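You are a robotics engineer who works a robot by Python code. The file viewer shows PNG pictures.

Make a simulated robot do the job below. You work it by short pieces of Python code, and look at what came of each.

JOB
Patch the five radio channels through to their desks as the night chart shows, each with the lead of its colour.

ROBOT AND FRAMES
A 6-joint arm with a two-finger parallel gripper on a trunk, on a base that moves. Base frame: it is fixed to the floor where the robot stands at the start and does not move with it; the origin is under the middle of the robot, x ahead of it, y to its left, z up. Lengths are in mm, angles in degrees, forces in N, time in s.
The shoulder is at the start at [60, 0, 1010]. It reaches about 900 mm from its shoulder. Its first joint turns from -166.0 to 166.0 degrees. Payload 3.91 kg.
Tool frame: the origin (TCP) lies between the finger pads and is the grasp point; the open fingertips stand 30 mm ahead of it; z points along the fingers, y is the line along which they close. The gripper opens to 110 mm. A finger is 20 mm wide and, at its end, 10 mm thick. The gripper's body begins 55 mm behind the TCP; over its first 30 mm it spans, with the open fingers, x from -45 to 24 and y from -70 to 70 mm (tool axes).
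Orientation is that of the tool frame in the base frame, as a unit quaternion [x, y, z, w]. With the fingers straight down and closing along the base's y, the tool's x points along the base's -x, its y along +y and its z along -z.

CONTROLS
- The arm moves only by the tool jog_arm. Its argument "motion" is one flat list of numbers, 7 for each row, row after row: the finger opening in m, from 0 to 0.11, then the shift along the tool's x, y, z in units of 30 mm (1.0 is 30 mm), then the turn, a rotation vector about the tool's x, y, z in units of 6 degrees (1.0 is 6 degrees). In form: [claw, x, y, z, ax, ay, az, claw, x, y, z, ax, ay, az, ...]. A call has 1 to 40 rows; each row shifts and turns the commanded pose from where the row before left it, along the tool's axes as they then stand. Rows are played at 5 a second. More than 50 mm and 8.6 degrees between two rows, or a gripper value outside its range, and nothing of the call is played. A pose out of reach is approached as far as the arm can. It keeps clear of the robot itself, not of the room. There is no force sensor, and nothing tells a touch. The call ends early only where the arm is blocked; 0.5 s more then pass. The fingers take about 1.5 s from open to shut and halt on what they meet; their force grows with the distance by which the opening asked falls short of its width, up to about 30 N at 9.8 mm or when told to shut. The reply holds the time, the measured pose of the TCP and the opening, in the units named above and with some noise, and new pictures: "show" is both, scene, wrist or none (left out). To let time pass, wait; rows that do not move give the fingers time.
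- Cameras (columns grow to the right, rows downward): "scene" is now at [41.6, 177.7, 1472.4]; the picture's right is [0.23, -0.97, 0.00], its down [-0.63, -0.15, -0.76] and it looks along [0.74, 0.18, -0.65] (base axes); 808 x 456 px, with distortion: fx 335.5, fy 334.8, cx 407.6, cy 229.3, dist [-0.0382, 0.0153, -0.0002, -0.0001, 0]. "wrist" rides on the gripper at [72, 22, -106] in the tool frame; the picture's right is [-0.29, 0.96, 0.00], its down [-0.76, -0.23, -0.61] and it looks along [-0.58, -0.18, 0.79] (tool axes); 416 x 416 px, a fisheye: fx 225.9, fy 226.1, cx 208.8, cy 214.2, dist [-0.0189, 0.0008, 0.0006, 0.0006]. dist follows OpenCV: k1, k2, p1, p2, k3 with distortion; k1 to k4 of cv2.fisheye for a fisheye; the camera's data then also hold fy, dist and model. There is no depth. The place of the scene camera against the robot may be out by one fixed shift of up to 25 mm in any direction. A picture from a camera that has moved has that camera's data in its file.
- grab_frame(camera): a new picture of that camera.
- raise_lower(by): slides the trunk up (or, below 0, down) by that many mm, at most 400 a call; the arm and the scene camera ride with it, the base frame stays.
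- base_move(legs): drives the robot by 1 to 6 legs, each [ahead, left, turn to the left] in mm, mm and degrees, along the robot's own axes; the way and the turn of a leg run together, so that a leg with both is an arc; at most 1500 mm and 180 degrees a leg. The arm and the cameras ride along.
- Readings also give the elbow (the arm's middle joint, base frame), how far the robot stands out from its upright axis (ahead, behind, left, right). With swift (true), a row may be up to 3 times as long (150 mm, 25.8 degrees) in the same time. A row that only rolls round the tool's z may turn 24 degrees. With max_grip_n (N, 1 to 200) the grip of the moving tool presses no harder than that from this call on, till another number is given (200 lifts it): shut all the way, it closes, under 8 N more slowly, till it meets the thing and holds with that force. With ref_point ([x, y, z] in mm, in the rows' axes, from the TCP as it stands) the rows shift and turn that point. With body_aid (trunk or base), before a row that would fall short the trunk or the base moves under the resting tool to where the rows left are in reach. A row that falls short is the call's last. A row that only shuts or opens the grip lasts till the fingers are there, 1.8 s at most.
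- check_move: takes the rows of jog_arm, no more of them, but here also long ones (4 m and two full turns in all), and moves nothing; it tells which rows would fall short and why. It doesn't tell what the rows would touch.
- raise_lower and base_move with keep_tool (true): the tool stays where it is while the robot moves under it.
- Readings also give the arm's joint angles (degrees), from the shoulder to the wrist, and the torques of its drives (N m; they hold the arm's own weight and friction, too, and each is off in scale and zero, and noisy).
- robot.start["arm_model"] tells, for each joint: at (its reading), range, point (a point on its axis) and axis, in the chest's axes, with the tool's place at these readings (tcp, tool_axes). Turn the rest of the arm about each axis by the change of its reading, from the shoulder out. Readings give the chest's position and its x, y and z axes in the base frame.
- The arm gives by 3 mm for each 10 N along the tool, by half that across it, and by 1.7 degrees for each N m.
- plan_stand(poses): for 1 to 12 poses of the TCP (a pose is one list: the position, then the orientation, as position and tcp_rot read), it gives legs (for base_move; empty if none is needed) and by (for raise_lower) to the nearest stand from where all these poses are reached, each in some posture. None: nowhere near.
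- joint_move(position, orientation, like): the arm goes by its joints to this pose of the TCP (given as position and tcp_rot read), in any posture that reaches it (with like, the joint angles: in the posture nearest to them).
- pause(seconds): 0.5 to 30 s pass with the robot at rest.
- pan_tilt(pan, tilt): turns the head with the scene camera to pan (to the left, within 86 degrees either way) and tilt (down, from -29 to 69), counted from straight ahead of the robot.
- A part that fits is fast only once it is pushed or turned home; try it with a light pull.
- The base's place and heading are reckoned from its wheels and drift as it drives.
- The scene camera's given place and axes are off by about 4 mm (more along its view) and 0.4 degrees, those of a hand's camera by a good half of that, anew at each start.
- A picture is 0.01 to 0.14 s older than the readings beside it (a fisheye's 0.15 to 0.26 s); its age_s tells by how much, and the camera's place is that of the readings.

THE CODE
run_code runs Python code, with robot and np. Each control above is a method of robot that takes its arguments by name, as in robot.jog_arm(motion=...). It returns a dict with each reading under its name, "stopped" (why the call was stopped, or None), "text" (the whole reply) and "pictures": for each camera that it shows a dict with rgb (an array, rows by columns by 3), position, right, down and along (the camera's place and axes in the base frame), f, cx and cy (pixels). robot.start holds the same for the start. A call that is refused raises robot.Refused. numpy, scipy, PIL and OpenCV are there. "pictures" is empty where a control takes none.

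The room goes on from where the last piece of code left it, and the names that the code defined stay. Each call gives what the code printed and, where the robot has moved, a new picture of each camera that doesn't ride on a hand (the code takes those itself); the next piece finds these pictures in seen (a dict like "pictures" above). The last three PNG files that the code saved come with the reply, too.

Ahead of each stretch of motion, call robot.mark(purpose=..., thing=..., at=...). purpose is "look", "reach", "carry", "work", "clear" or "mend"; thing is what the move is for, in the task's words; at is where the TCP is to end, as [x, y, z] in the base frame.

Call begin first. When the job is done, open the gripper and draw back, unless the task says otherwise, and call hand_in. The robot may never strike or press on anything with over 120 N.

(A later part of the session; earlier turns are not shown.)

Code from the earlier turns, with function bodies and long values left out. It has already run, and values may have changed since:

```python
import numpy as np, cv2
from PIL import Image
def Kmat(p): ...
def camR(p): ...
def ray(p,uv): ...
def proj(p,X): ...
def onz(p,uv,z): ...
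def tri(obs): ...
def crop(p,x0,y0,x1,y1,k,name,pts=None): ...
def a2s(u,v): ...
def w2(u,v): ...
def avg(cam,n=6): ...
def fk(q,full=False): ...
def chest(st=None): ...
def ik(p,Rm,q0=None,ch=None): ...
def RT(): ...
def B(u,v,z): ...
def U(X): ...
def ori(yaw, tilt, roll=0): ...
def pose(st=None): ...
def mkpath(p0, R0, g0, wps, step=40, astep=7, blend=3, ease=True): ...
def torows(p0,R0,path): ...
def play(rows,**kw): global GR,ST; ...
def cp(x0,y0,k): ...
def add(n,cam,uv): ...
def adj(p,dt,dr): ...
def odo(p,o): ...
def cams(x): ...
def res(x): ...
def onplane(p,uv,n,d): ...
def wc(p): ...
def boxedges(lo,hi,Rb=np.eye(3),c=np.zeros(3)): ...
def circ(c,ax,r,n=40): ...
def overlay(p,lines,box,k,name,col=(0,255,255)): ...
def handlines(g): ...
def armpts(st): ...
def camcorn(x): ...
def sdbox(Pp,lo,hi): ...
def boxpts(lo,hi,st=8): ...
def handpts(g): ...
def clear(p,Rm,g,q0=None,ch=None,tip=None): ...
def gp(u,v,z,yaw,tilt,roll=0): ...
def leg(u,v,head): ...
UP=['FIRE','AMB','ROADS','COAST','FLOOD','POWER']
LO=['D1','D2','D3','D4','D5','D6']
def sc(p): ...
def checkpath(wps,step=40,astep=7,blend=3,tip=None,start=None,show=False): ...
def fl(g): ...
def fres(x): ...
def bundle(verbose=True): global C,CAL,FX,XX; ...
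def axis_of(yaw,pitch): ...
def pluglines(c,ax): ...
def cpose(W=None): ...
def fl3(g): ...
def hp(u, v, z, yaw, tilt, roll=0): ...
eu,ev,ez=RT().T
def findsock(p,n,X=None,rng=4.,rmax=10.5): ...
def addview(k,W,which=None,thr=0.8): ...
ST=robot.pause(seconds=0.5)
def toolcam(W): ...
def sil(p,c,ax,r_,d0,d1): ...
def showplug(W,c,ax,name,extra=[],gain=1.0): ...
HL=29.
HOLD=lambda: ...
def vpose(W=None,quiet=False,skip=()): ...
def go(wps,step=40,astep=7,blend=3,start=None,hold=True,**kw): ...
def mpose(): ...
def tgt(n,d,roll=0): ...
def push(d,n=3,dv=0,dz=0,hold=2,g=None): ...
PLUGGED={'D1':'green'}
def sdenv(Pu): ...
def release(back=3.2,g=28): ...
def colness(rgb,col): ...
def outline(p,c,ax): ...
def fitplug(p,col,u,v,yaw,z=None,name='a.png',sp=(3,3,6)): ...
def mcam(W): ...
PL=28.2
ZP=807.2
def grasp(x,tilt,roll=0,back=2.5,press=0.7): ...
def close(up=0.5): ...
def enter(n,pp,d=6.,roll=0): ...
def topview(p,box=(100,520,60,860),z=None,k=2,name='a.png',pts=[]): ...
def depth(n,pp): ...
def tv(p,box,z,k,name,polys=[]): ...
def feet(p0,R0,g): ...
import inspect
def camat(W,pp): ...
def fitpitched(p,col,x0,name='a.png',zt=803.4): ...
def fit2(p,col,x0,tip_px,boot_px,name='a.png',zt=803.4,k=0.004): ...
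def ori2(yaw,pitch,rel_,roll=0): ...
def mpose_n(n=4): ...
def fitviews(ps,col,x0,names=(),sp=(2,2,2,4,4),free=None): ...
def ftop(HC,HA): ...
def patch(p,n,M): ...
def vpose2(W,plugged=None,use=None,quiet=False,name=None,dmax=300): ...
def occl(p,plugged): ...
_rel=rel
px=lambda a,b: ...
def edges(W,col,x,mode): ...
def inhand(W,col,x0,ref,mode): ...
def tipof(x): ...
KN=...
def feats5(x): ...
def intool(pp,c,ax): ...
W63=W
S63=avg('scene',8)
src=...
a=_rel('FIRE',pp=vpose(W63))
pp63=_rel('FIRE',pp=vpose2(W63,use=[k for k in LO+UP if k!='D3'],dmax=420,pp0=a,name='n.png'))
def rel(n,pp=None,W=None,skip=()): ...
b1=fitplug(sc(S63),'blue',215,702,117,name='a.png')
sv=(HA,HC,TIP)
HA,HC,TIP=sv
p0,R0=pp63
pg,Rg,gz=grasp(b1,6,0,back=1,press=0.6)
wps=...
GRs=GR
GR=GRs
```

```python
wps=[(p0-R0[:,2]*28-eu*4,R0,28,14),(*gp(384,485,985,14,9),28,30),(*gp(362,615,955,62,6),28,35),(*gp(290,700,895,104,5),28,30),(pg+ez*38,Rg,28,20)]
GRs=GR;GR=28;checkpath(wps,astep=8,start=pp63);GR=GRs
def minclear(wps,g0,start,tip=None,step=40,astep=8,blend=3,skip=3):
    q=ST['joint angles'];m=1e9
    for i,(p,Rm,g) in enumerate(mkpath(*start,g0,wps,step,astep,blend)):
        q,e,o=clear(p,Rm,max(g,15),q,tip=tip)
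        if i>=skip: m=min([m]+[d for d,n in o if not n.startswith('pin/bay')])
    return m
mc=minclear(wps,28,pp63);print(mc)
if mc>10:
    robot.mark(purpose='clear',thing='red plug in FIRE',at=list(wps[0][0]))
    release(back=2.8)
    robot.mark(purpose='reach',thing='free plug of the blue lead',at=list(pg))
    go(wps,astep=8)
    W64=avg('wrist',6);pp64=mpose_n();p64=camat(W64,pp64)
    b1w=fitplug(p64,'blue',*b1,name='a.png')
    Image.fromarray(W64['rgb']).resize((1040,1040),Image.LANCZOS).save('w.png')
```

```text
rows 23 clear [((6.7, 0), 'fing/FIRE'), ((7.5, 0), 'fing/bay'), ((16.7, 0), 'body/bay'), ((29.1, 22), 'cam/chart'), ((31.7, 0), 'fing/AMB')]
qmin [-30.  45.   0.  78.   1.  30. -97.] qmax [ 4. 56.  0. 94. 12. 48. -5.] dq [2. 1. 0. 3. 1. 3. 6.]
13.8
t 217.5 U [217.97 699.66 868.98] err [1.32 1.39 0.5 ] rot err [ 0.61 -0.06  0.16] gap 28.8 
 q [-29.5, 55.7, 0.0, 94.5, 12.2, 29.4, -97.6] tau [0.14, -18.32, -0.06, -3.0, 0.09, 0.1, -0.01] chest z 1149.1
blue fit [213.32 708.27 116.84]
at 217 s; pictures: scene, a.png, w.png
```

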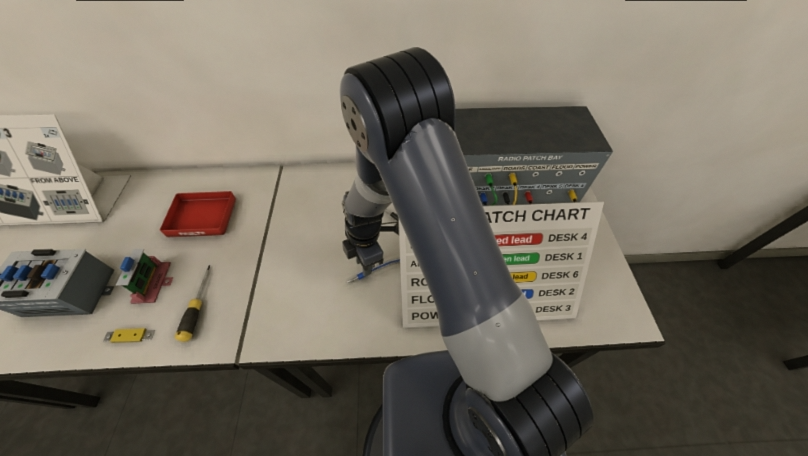

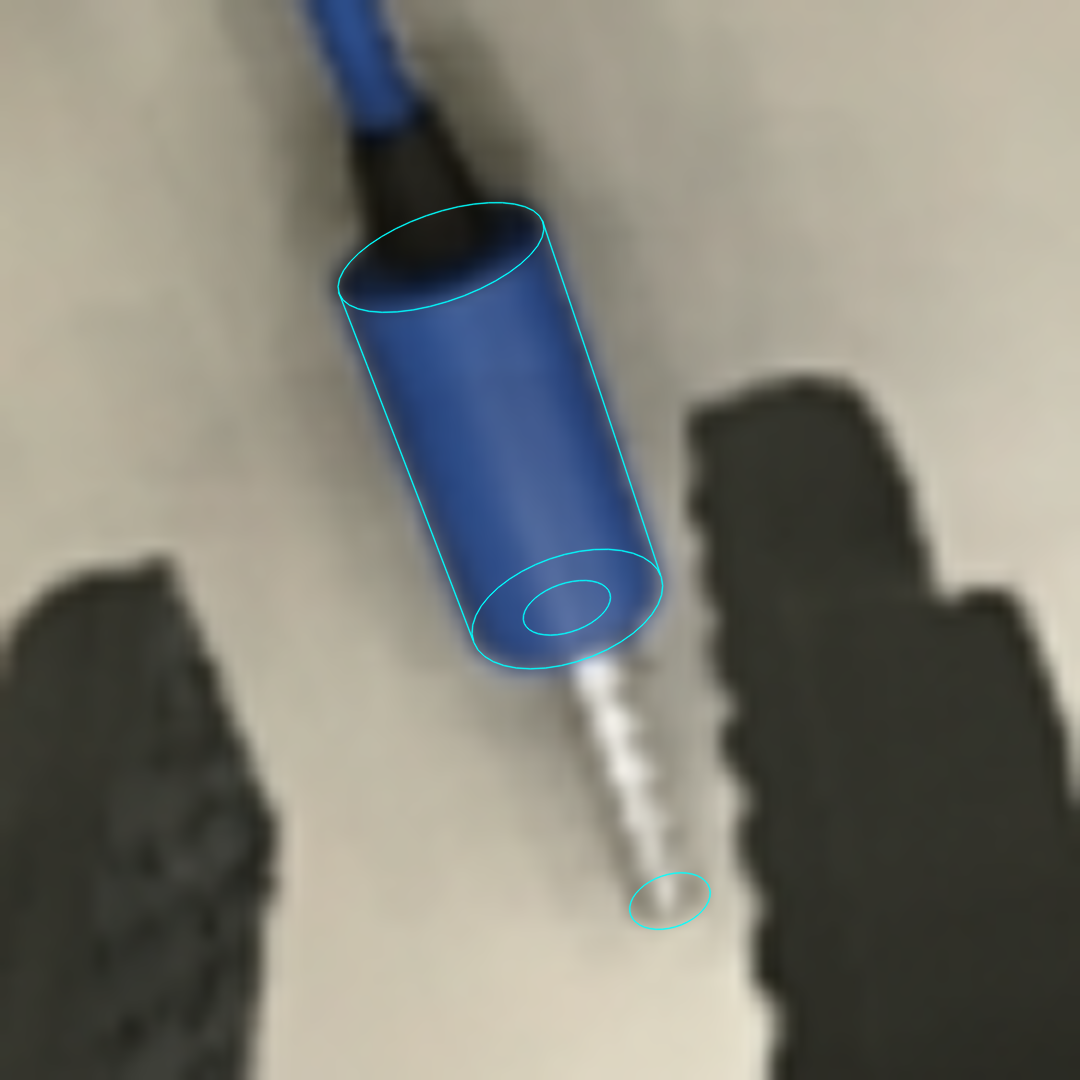

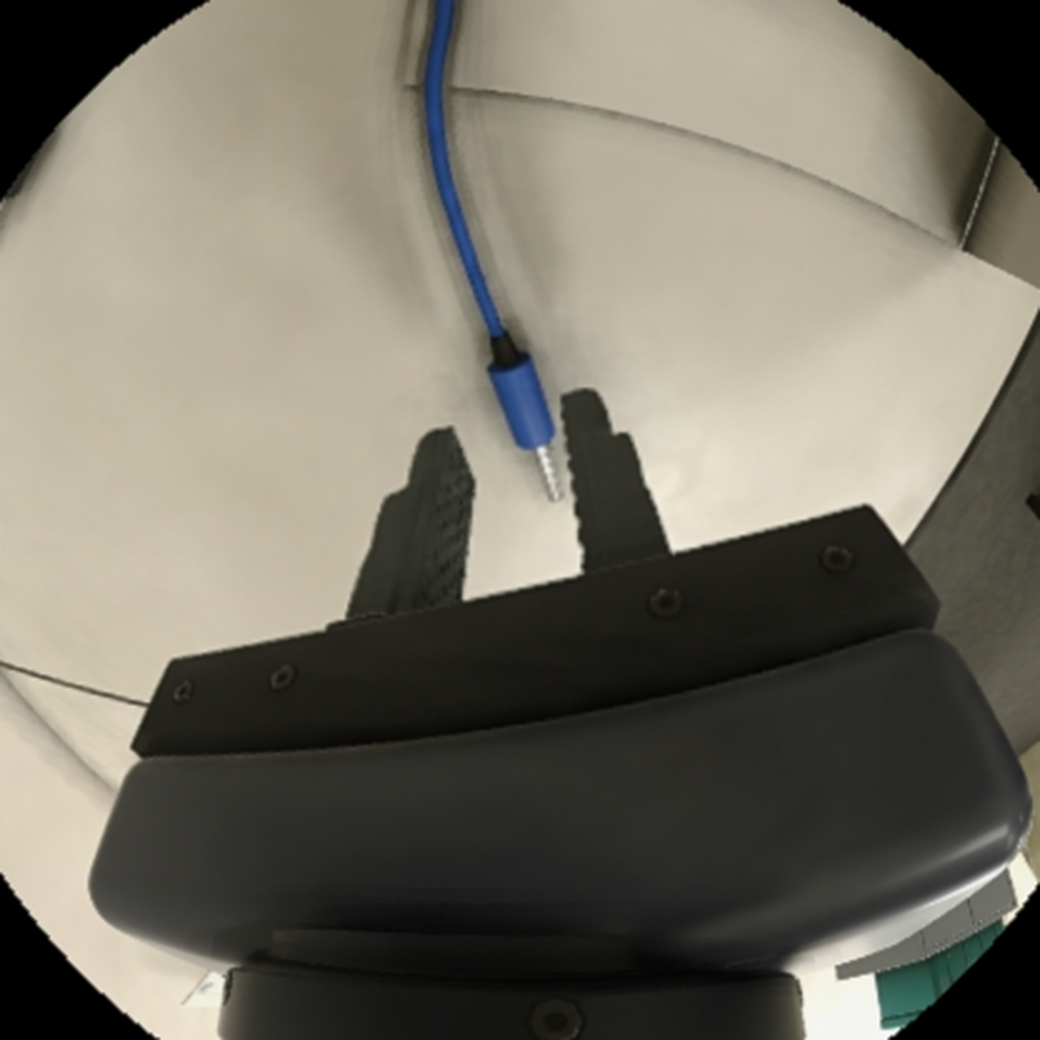

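```python
pg,Rg,gz=grasp(b1w,6,0,back=1,press=0.7);print(U(pg),gz,clear(pg,Rg,24,ST['joint angles'])[2][:2])
go([(pg+ez*10,Rg,24,14),(pg,Rg,22,5)],blend=2,start=pp64)
W65=avg('wrist',6);pp65=mpose_n();p65=camat(W65,pp65)
xf=fitplug(p65,'blue',*b1w)
print('handle in tool',intool(pp65,B(xf[0],xf[1],ZP),axis_of(xf[2],0)),U(pp65[0]))
```

```text
[214.91 705.14 830.38] 24.0124843957122 [(31.9, 'fore/chart'), (41.3, 'neck/chart')]
t 219.3 U [215.83 706.26 831.31] err [0.92 1.12 0.93] rot err [ 0.03 -0.17 -0.17] gap 22.3 
 q [-30.3, 61.6, 0.0, 91.9, 13.7, 26.7, -98.9] tau [0.31, -16.18, -0.14, -1.48, -0.08, 0.22, 0.01] chest z 1149.1
blue fit [212.71 708.28 116.55]
handle in tool [-0.61 24.31  6.17  1.88  0.45] [215.83 706.26 831.31]
at 219 s; pictures: scene, a.png
```

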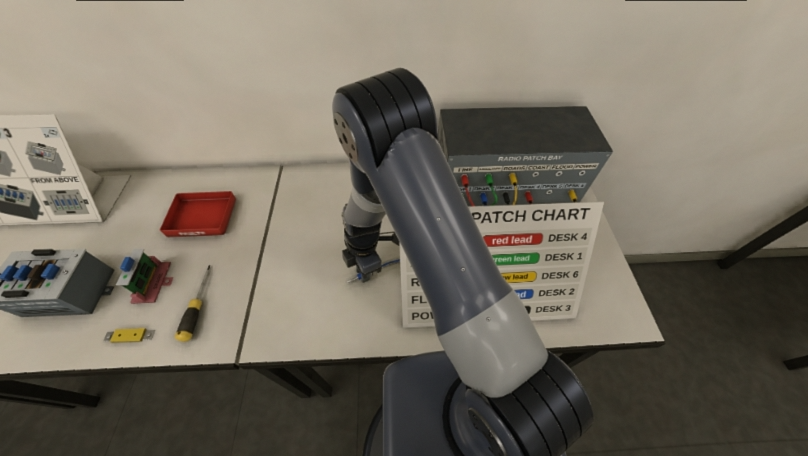

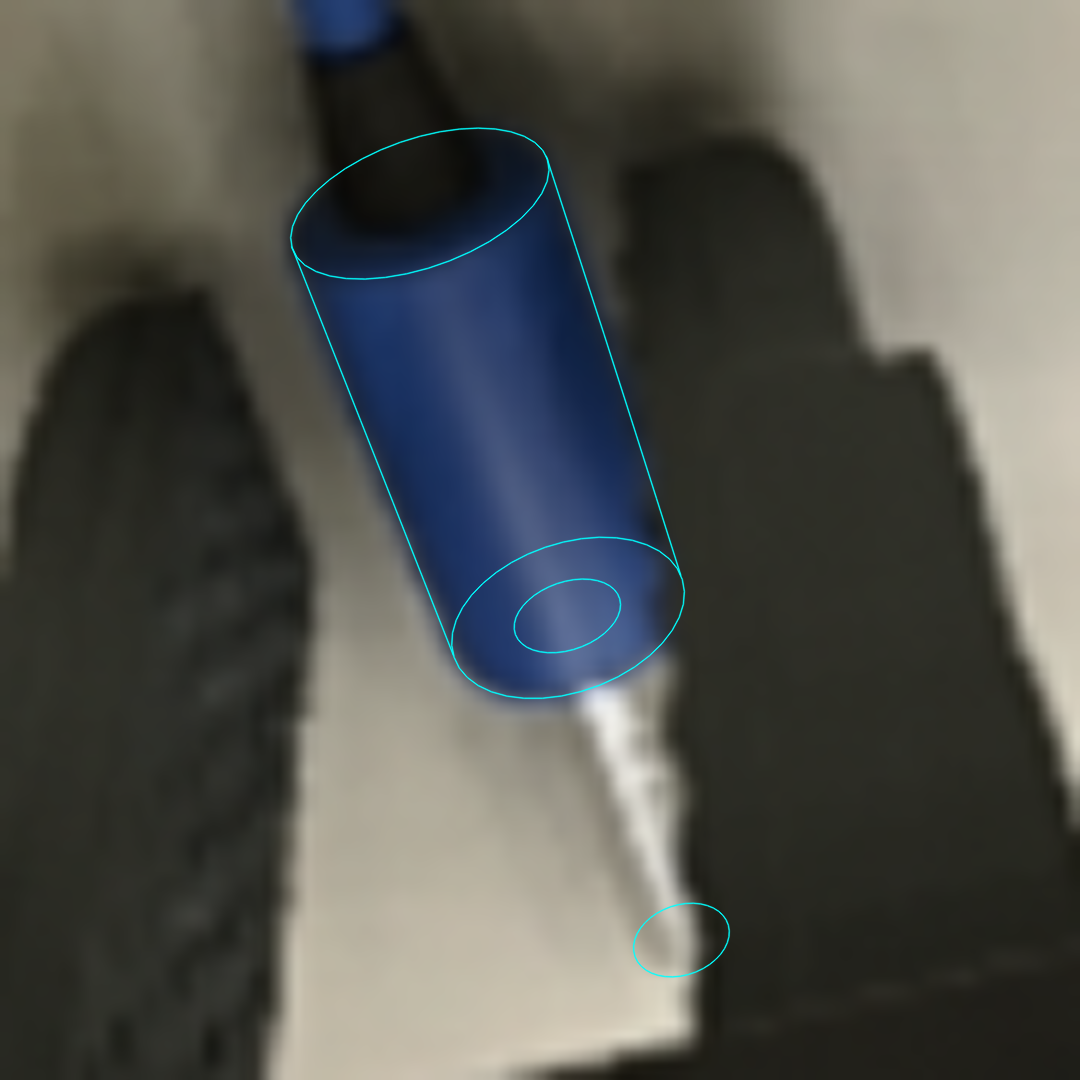

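```python
R1=pp65[1]
t=(R1.T@(ez*0.5)+[0,1.7,0])/30
play([[0.016,*t,0,0,0],[0,0,0,0,0,0,0],[0,0,0,0,0,0,0]])
pp66=mpose_n();print('gap',ST['finger_gap'],U(pp66[0]),ST['joint torques'])
W66=avg('wrist',8)
print(intool(pp66,B(xf[0],xf[1],ZP),axis_of(xf[2],0)))
print(inhand(W66,'blue',(-0.7,24.2,6),KN['r57'],1))
tl=np.radians(6.1);HA=np.array([-np.cos(tl),0,np.sin(tl)]);HC=np.array([-0.8,-0.2,24.2]);GZ=24;TIP=HC+HA*(HL/2+PL)
showplug(W66,HC,HA,'a.png')
wps=[(*gp(220,704,842,115,6),0,12),(*gp(292,692,892,103,5),0,26),(*gp(360,612,952,62,6),0,34),(*gp(364,500,990,16,6),0,34),(*gp(364,310,988,0.5,6),0,34),(*gp(366,200,962,0.5,6),0,24),(*tgt('FLOOD',-9),0,10)]
checkpath(wps,astep=8,tip=TIP,start=pp66)
```

```text
gap 13.7 [213.64 703.52 831.08] [-0.31, -17.21, 0.08, -1.63, 0.02, 0.25, 0.03]
[-2.14 24.24  6.   -1.31  0.45]
(array([-0.45, 24.04,  7.29]), np.float64(0.3883364411826073))
rows 34 clear [((4.3, 33), 'pin/bay'), ((20.2, 33), 'body/bay'), ((27.3, 25), 'fing/ROADS'), ((30.1, 33), 'cam/chart'), ((30.5, 24), 'pin/ROADS')]
qmin [-30.  43.   0.  62.   2.  26. -99.] qmax [ 31.  61.   0.  93.  14.  55. -16.] dq [4. 2. 0. 3. 1. 3. 6.]
at 220 s; pictures: scene, a.png
```

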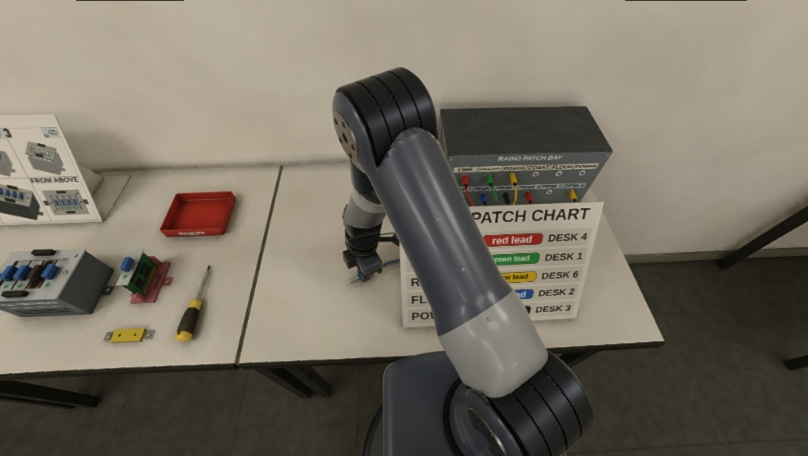

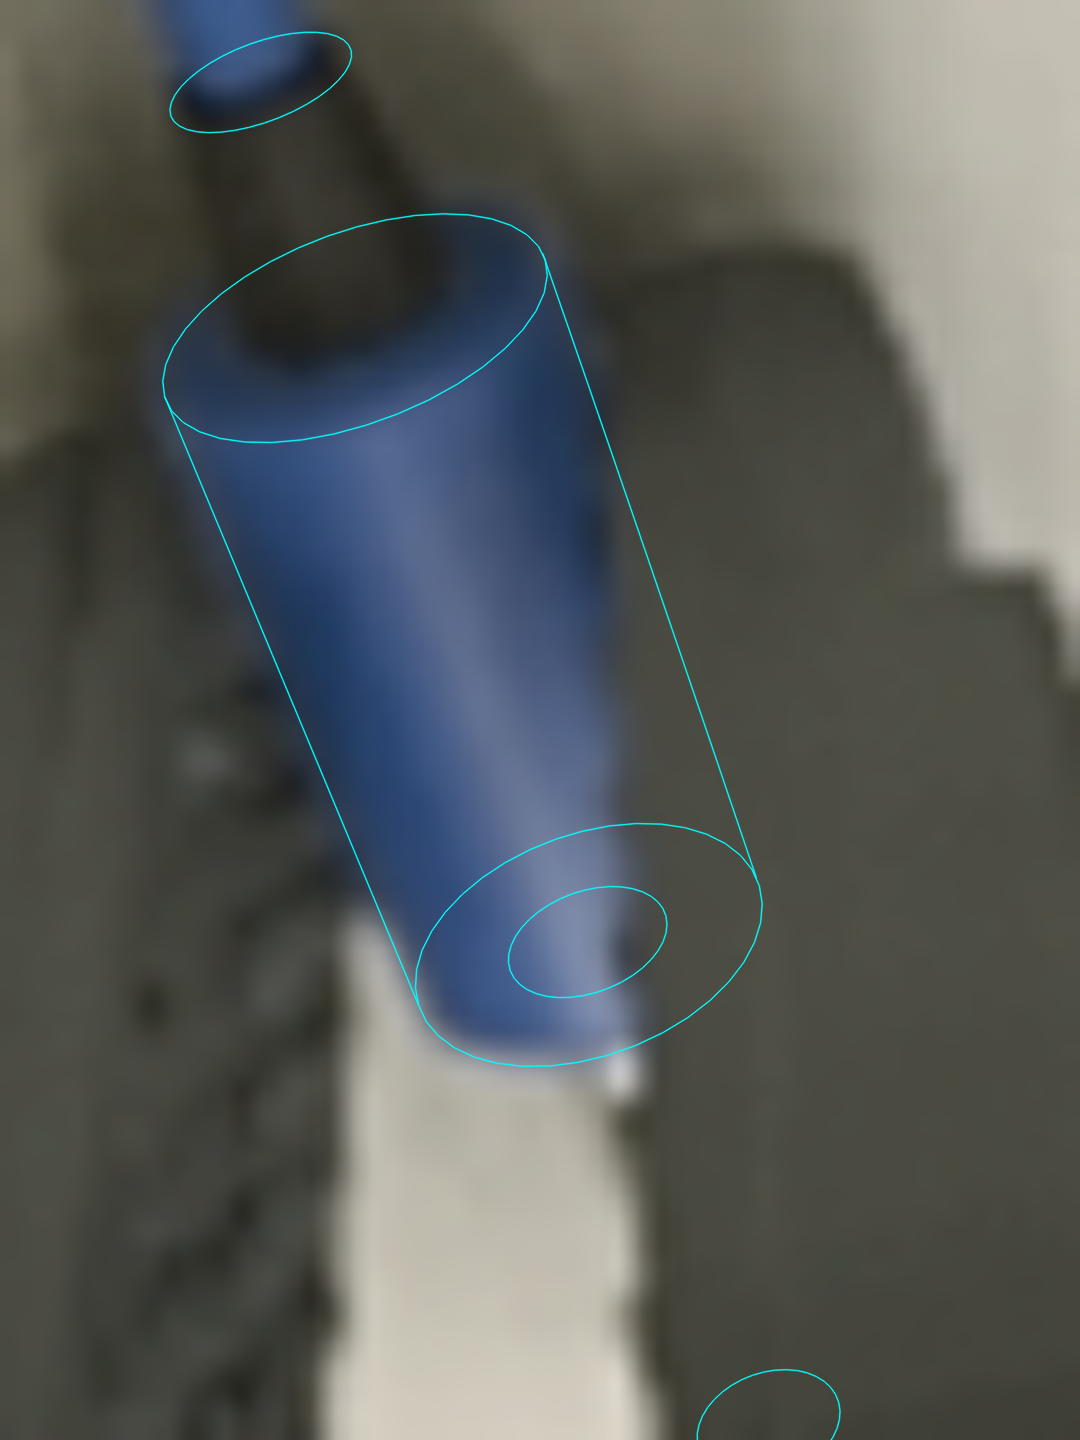

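```python
HC=np.array([-0.5,-0.2,24.1]);TIP=HC+HA*(HL/2+PL);wps[-1]=(*tgt('FLOOD',-9),0,10)
robot.mark(purpose='carry',thing='blue lead plug to FLOOD',at=list(wps[-1][0]))
go(wps,astep=8,start=pp66)
W=avg('wrist',8);W67=W
pp=rel('FLOOD',W=W)
Image.fromarray(W['rgb']).resize((1040,1040),Image.LANCZOS).save('w.png')
showplug(W,HC,HA,'a.png')
print(inhand(W,'blue',(-0.5,24.1,6),KN['r57'],1))
```

```text
t 227.5 U [369.21 180.48 967.82] err [ 0.32 -0.36 -0.29] rot err [ 0.18  0.2  -0.01] gap 13.7 
 q [30.3, 58.3, 0.0, 61.9, 3.5, 54.7, -32.5] tau [-0.29, -22.21, -0.06, -5.39, 0.01, -0.15, 0.05] chest z 1149.3
too few sockets
{'D1': (638, 0.5), 'D3': (707, 0.79), 'D4': (700, 0.89), 'D6': (487, 0.85), 'AMB': (428, 0.74), 'ROADS': (706, 0.87), 'COAST': (917, 0.99), 'FLOOD': (176, 0.99), 'POWER': (480, 0.95)} corr [1.79 1.51 0.38] [0.17 0.04 0.01] sd [0.12 0.13 0.11]
tip-FLOOD [-6.74  2.41 -0.4 ] yaw 0.06 pitch -0.38
(array([-0.26, 24.13,  6.87]), np.float64(0.1688861095275902))
at 228 s; pictures: scene, w.png, a.png
```

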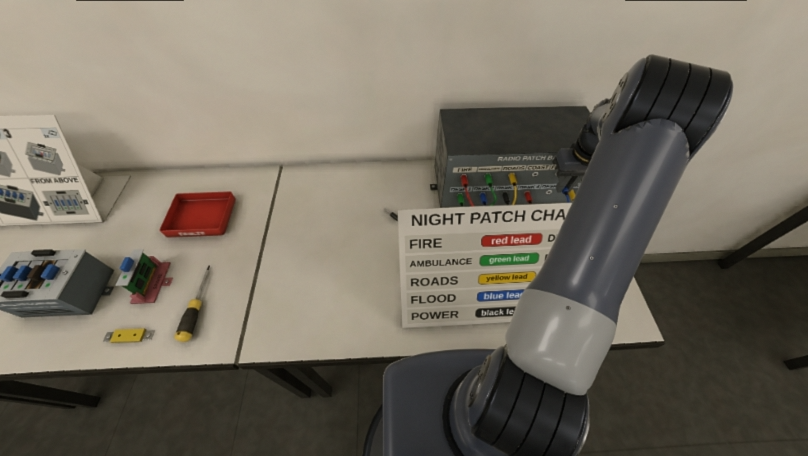

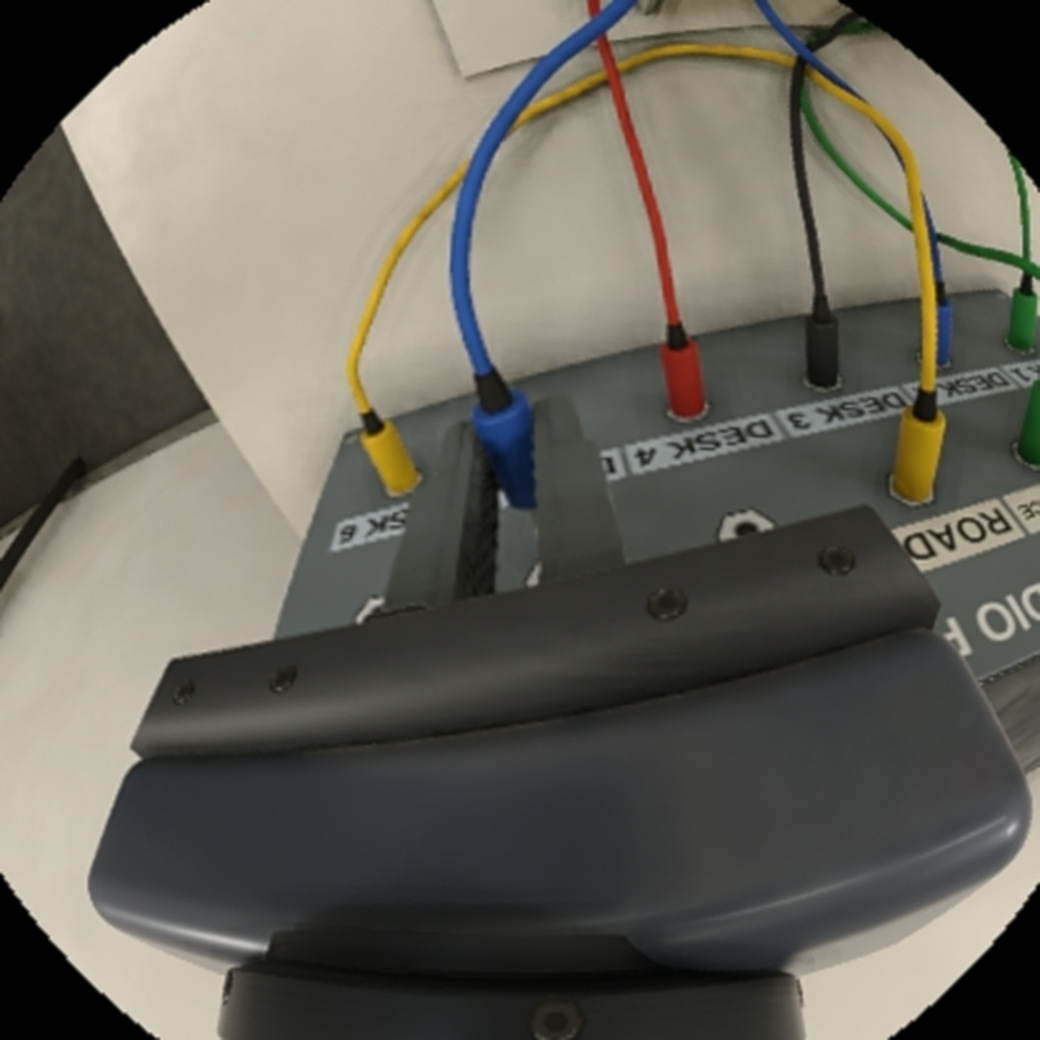

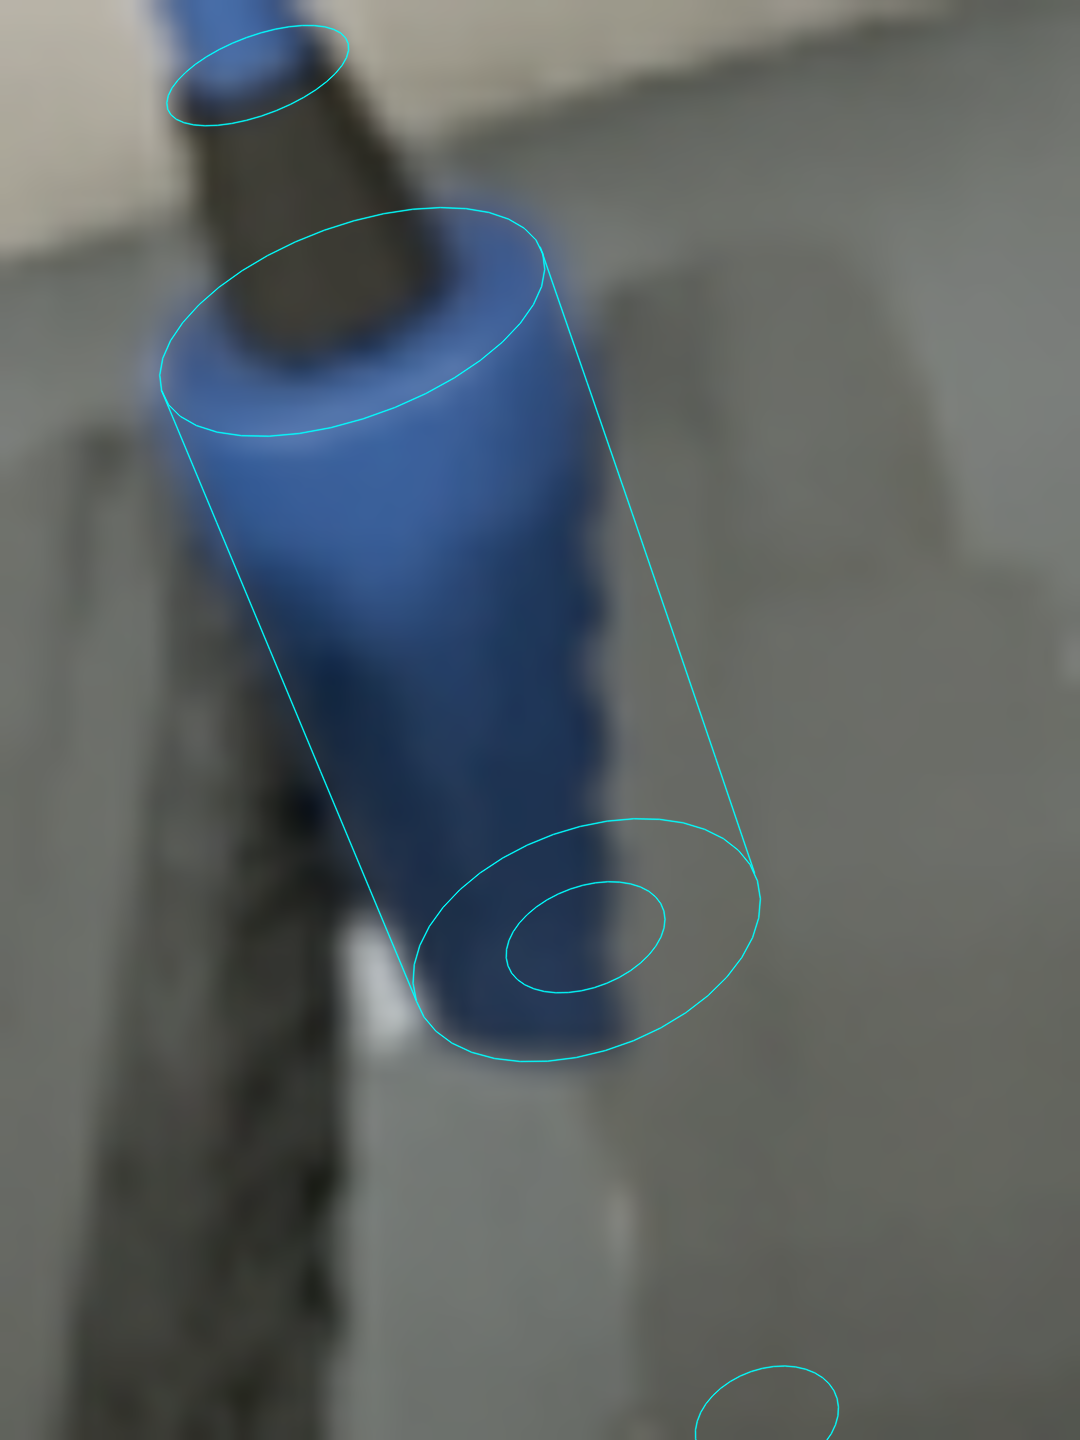

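```python
robot.mark(purpose='work',thing='blue plug into FLOOD',at=list(tgt('FLOOD',28)[0]))
W,pp=enter('FLOOD',pp)
showplug(W,HC,HA,'a.png')
```

```text
t 229.0 U [382.   178.93 967.93] err [-1.89 -2.39 -0.18] rot err [ 0.29 -0.22  0.2 ] gap 13.7 
 q [29.9, 59.7, 0.0, 58.8, 3.5, 55.9, -31.8] tau [-1.38, -22.16, -0.21, -5.69, 0.43, -0.11, -0.08] chest z 1149.3
{'D2': (529, 0.8), 'D3': (693, 0.77), 'D4': (688, 0.85), 'D6': (688, 0.78), 'ROADS': (699, 0.86), 'COAST': (1789, 0.99), 'FLOOD': (384, 0.99), 'POWER': (1526, 0.97)} corr [ 0.57  1.69 -0.31] [0.12 0.07 0.02] sd [0.09 0.11 0.08]
tip-FLOOD [5.6  0.1  0.05] yaw -0.15 pitch 0.08
at 229 s; pictures: scene, n.png, a.png
```

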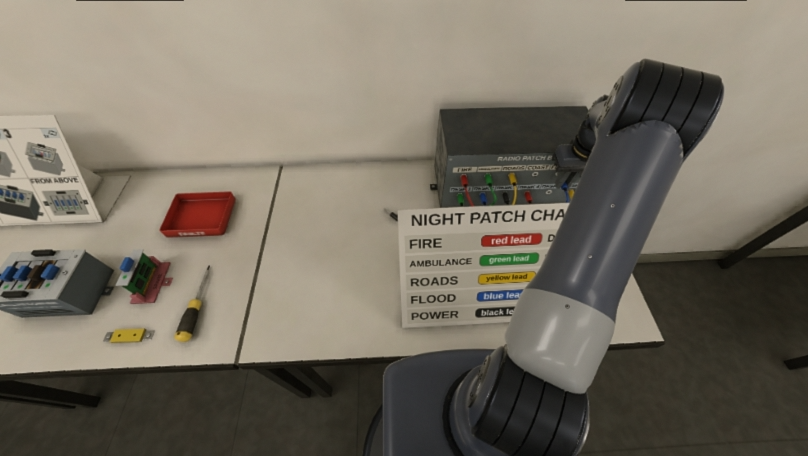

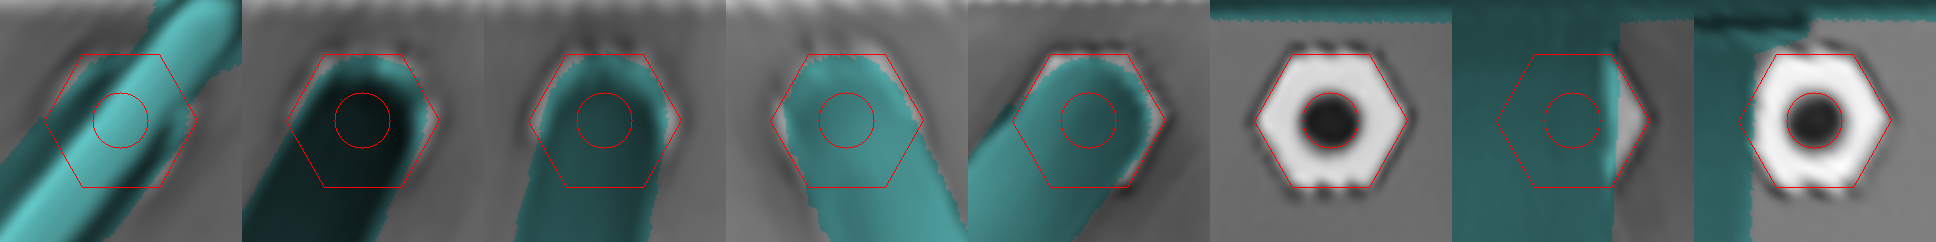

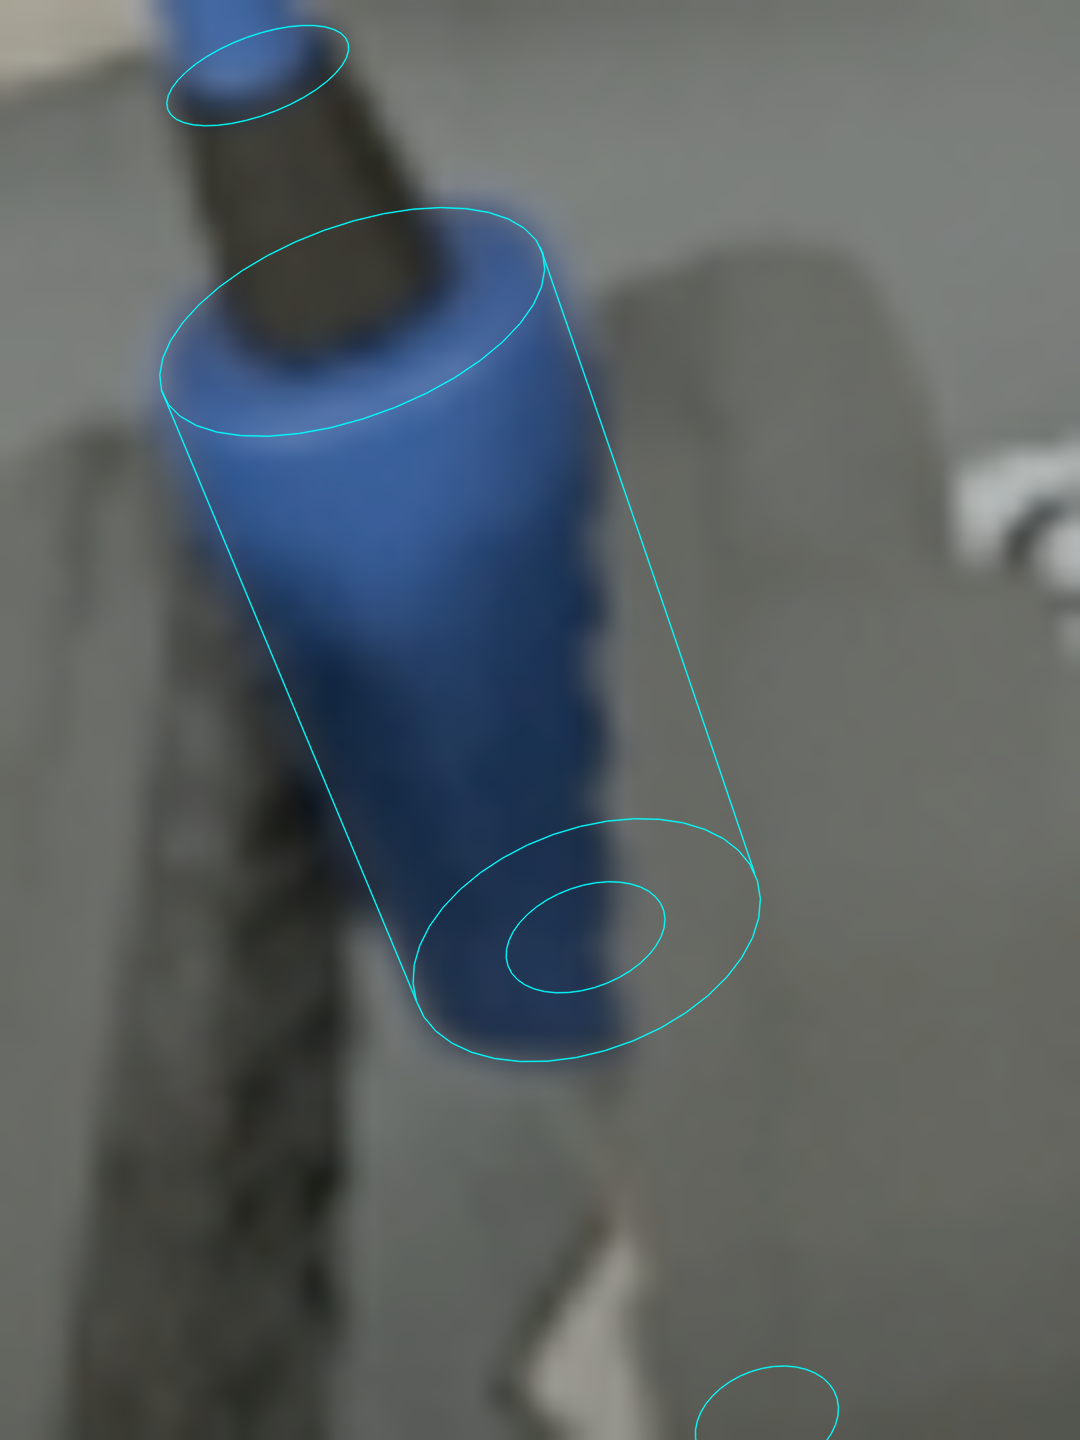

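```python
d=depth('FLOOD',pp)
push(32,n=7,dz=-0.5*d[2],dv=0.5*(0.4-d[1]))
PLUGGED['FLOOD']='blue'
W=avg('wrist',4);pp=rel('FLOOD',W=W);d1=depth('FLOOD',pp)
showplug(W,HC,HA,'a.png')
if d1[0]>26.5:
    push(-12.8,n=3)
    W=avg('wrist',6);pp=rel('FLOOD',W=W)
W68=W;pp68=pp
Image.fromarray(W['rgb']).resize((1040,1040),Image.LANCZOS).save('w.png')
S68=avg('scene',8);topview(sc(S68),(300,500,520,720),ZP,4,'b.png')
k1=fitplug(camat(W63,pp63),'black',398,618,46,name=None)
```

```text
t 230.9 gap 13.7 tau [-5.85, -24.54, 0.03, -11.85, 1.98, -4.04, 0.01]
{'D3': (663, 0.74), 'D4': (666, 0.85), 'D5': (1245, 0.94), 'D6': (675, 0.74), 'ROADS': (703, 0.87), 'COAST': (1789, 0.99), 'POWER': (1789, 0.98)} corr [1.84 1.67 0.18] [0.09 0.15 0.02] sd [0.07 0.1  0.04]
tip-FLOOD [28.27  0.15 -0.21] yaw -0.00 pitch -0.70
t 232.0 gap 13.7 tau [1.33, -23.19, -0.09, -3.38, -0.16, 1.56, -0.13]
{'D3': (692, 0.72), 'D4': (685, 0.88), 'D5': (1383, 0.95), 'D6': (663, 0.68), 'ROADS': (722, 0.89), 'COAST': (1789, 0.99), 'FLOOD': (197, 0.97), 'POWER': (1789, 0.98)} corr [1.16 1.74 0.1 ] [ 0.12  0.1  -0.02] sd [0.07 0.09 0.04]
tip-FLOOD [28.17  0.19  0.03] yaw -0.16 pitch 0.40
black fit [399.24 619.03  45.82]
at 232 s; pictures: scene, n.png, w.png, b.png
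```

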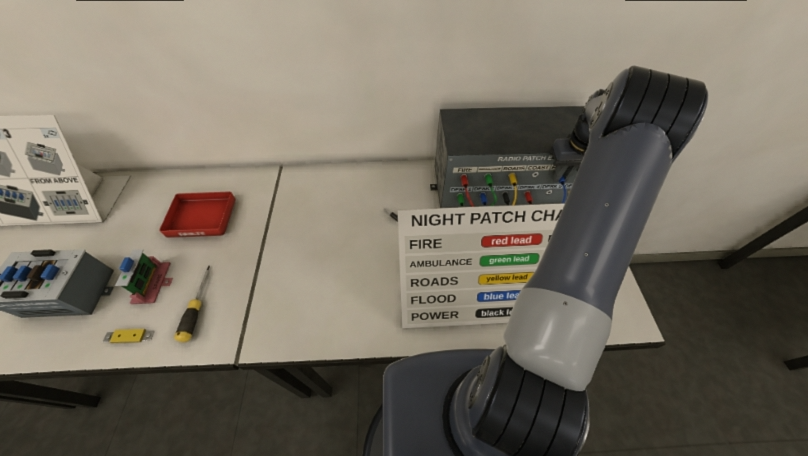

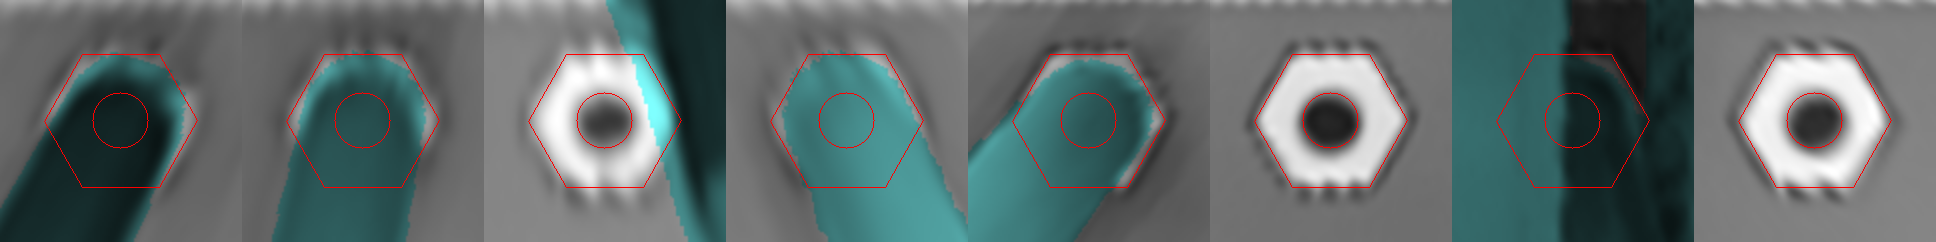

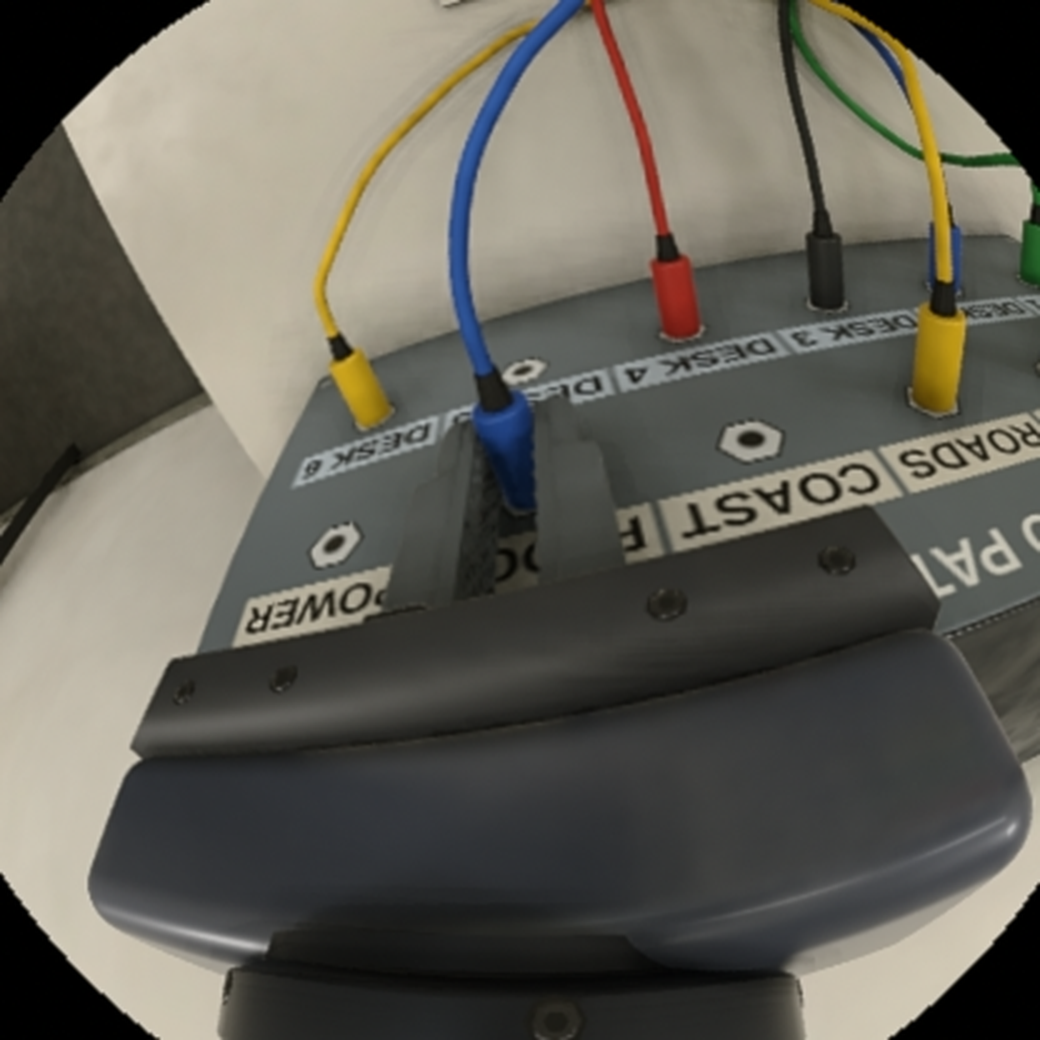

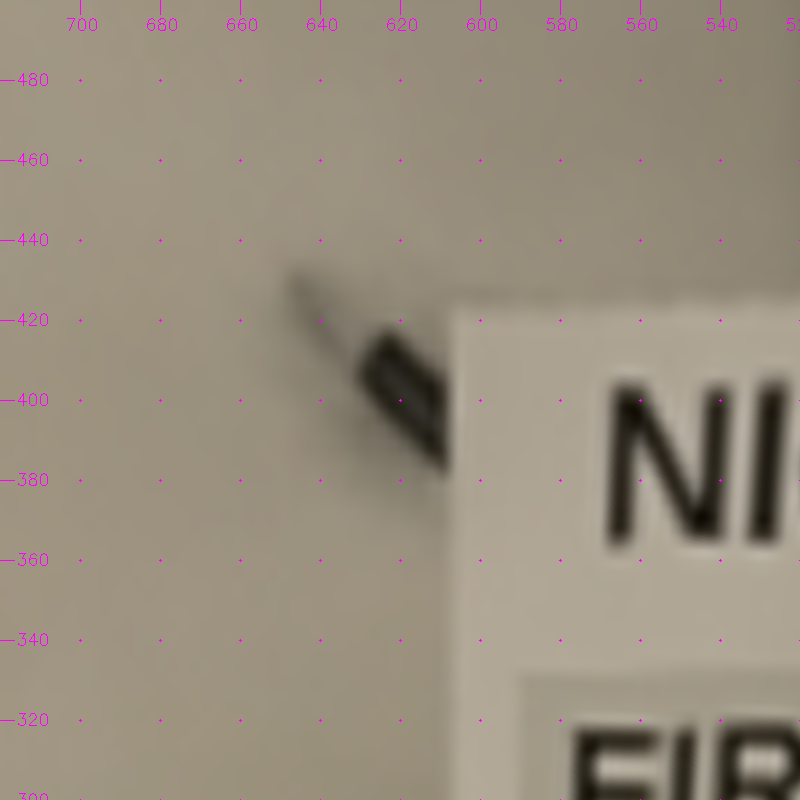

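```python
p0,R0=pp68;GZ=24
pg,Rg,gz=grasp(k1,7,0,back=1,press=0.6)
w1=[(p0-R0[:,2]*28-eu*4,R0,28,14),(*gp(380,225,990,0,5),28,30),(*gp(362,360,995,2,3),28,36)]
w2=[(*gp(366,500,975,18,5),28,36),(*gp(390,598,895,40,7),28,36),(pg+ez*38,Rg,28,20)]
GRs=GR;GR=28;checkpath(w1+w2,astep=8,start=pp68);GR=GRs
mc=minclear(w1+w2,28,pp68);print(mc)
if mc>10:
    robot.mark(purpose='clear',thing='blue plug in FLOOD',at=list(w1[0][0]))
    release(back=2.8)
    robot.mark(purpose='reach',thing='free plug of the black lead',at=list(pg))
    go(w1,astep=8)
    W69=avg('wrist',4);pp69=mpose()
    go(w2,astep=8)
    W70=avg('wrist',6);pp70=mpose_n();p70=camat(W70,pp70)
    k1w=fitplug(p70,'black',*k1,name='a.png')
    Image.fromarray(W69['rgb']).resize((1248,1248),Image.LANCZOS).save('w.png')
```

```text
rows 21 clear [((4.3, 0), 'fing/bay'), ((7.0, 0), 'fing/FLOOD'), ((13.0, 0), 'body/bay'), ((23.8, 11), 'fing/FIRE'), ((32.1, 0), 'neck/bay')]
qmin [-14.  44.   0.  54.   1.  40. -36.] qmax [ 29.  65.   0.  81.   6.  59. -16.] dq [4. 3. 0. 5. 1. 2. 4.]
17.2
t 235.4 U [ 359.73  360.38 1016.24] err [-1.01  0.43 -2.72] rot err [ 0.1  -0.32 -0.17] gap 28.3 
 q [12.5, 45.1, 0.0, 77.4, 0.9, 54.2, -15.1] tau [0.23, -18.51, -0.26, -6.04, 0.17, -0.02, -0.06] chest z 1149.6
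t 238.7 U [395.94 615.75 868.73] err [-0.55 -0.45  0.13] rot err [-0.33  0.25  0.03] gap 28.3 
 q [-13.7, 65.4, 0.0, 68.6, 5.9, 40.6, -36.2] tau [-0.04, -22.52, -0.13, -4.34, 0.1, -0.2, 0.01] chest z 1149.2
black fit [398.5  618.72  45.39]
at 239 s; pictures: scene, a.png, w.png
```

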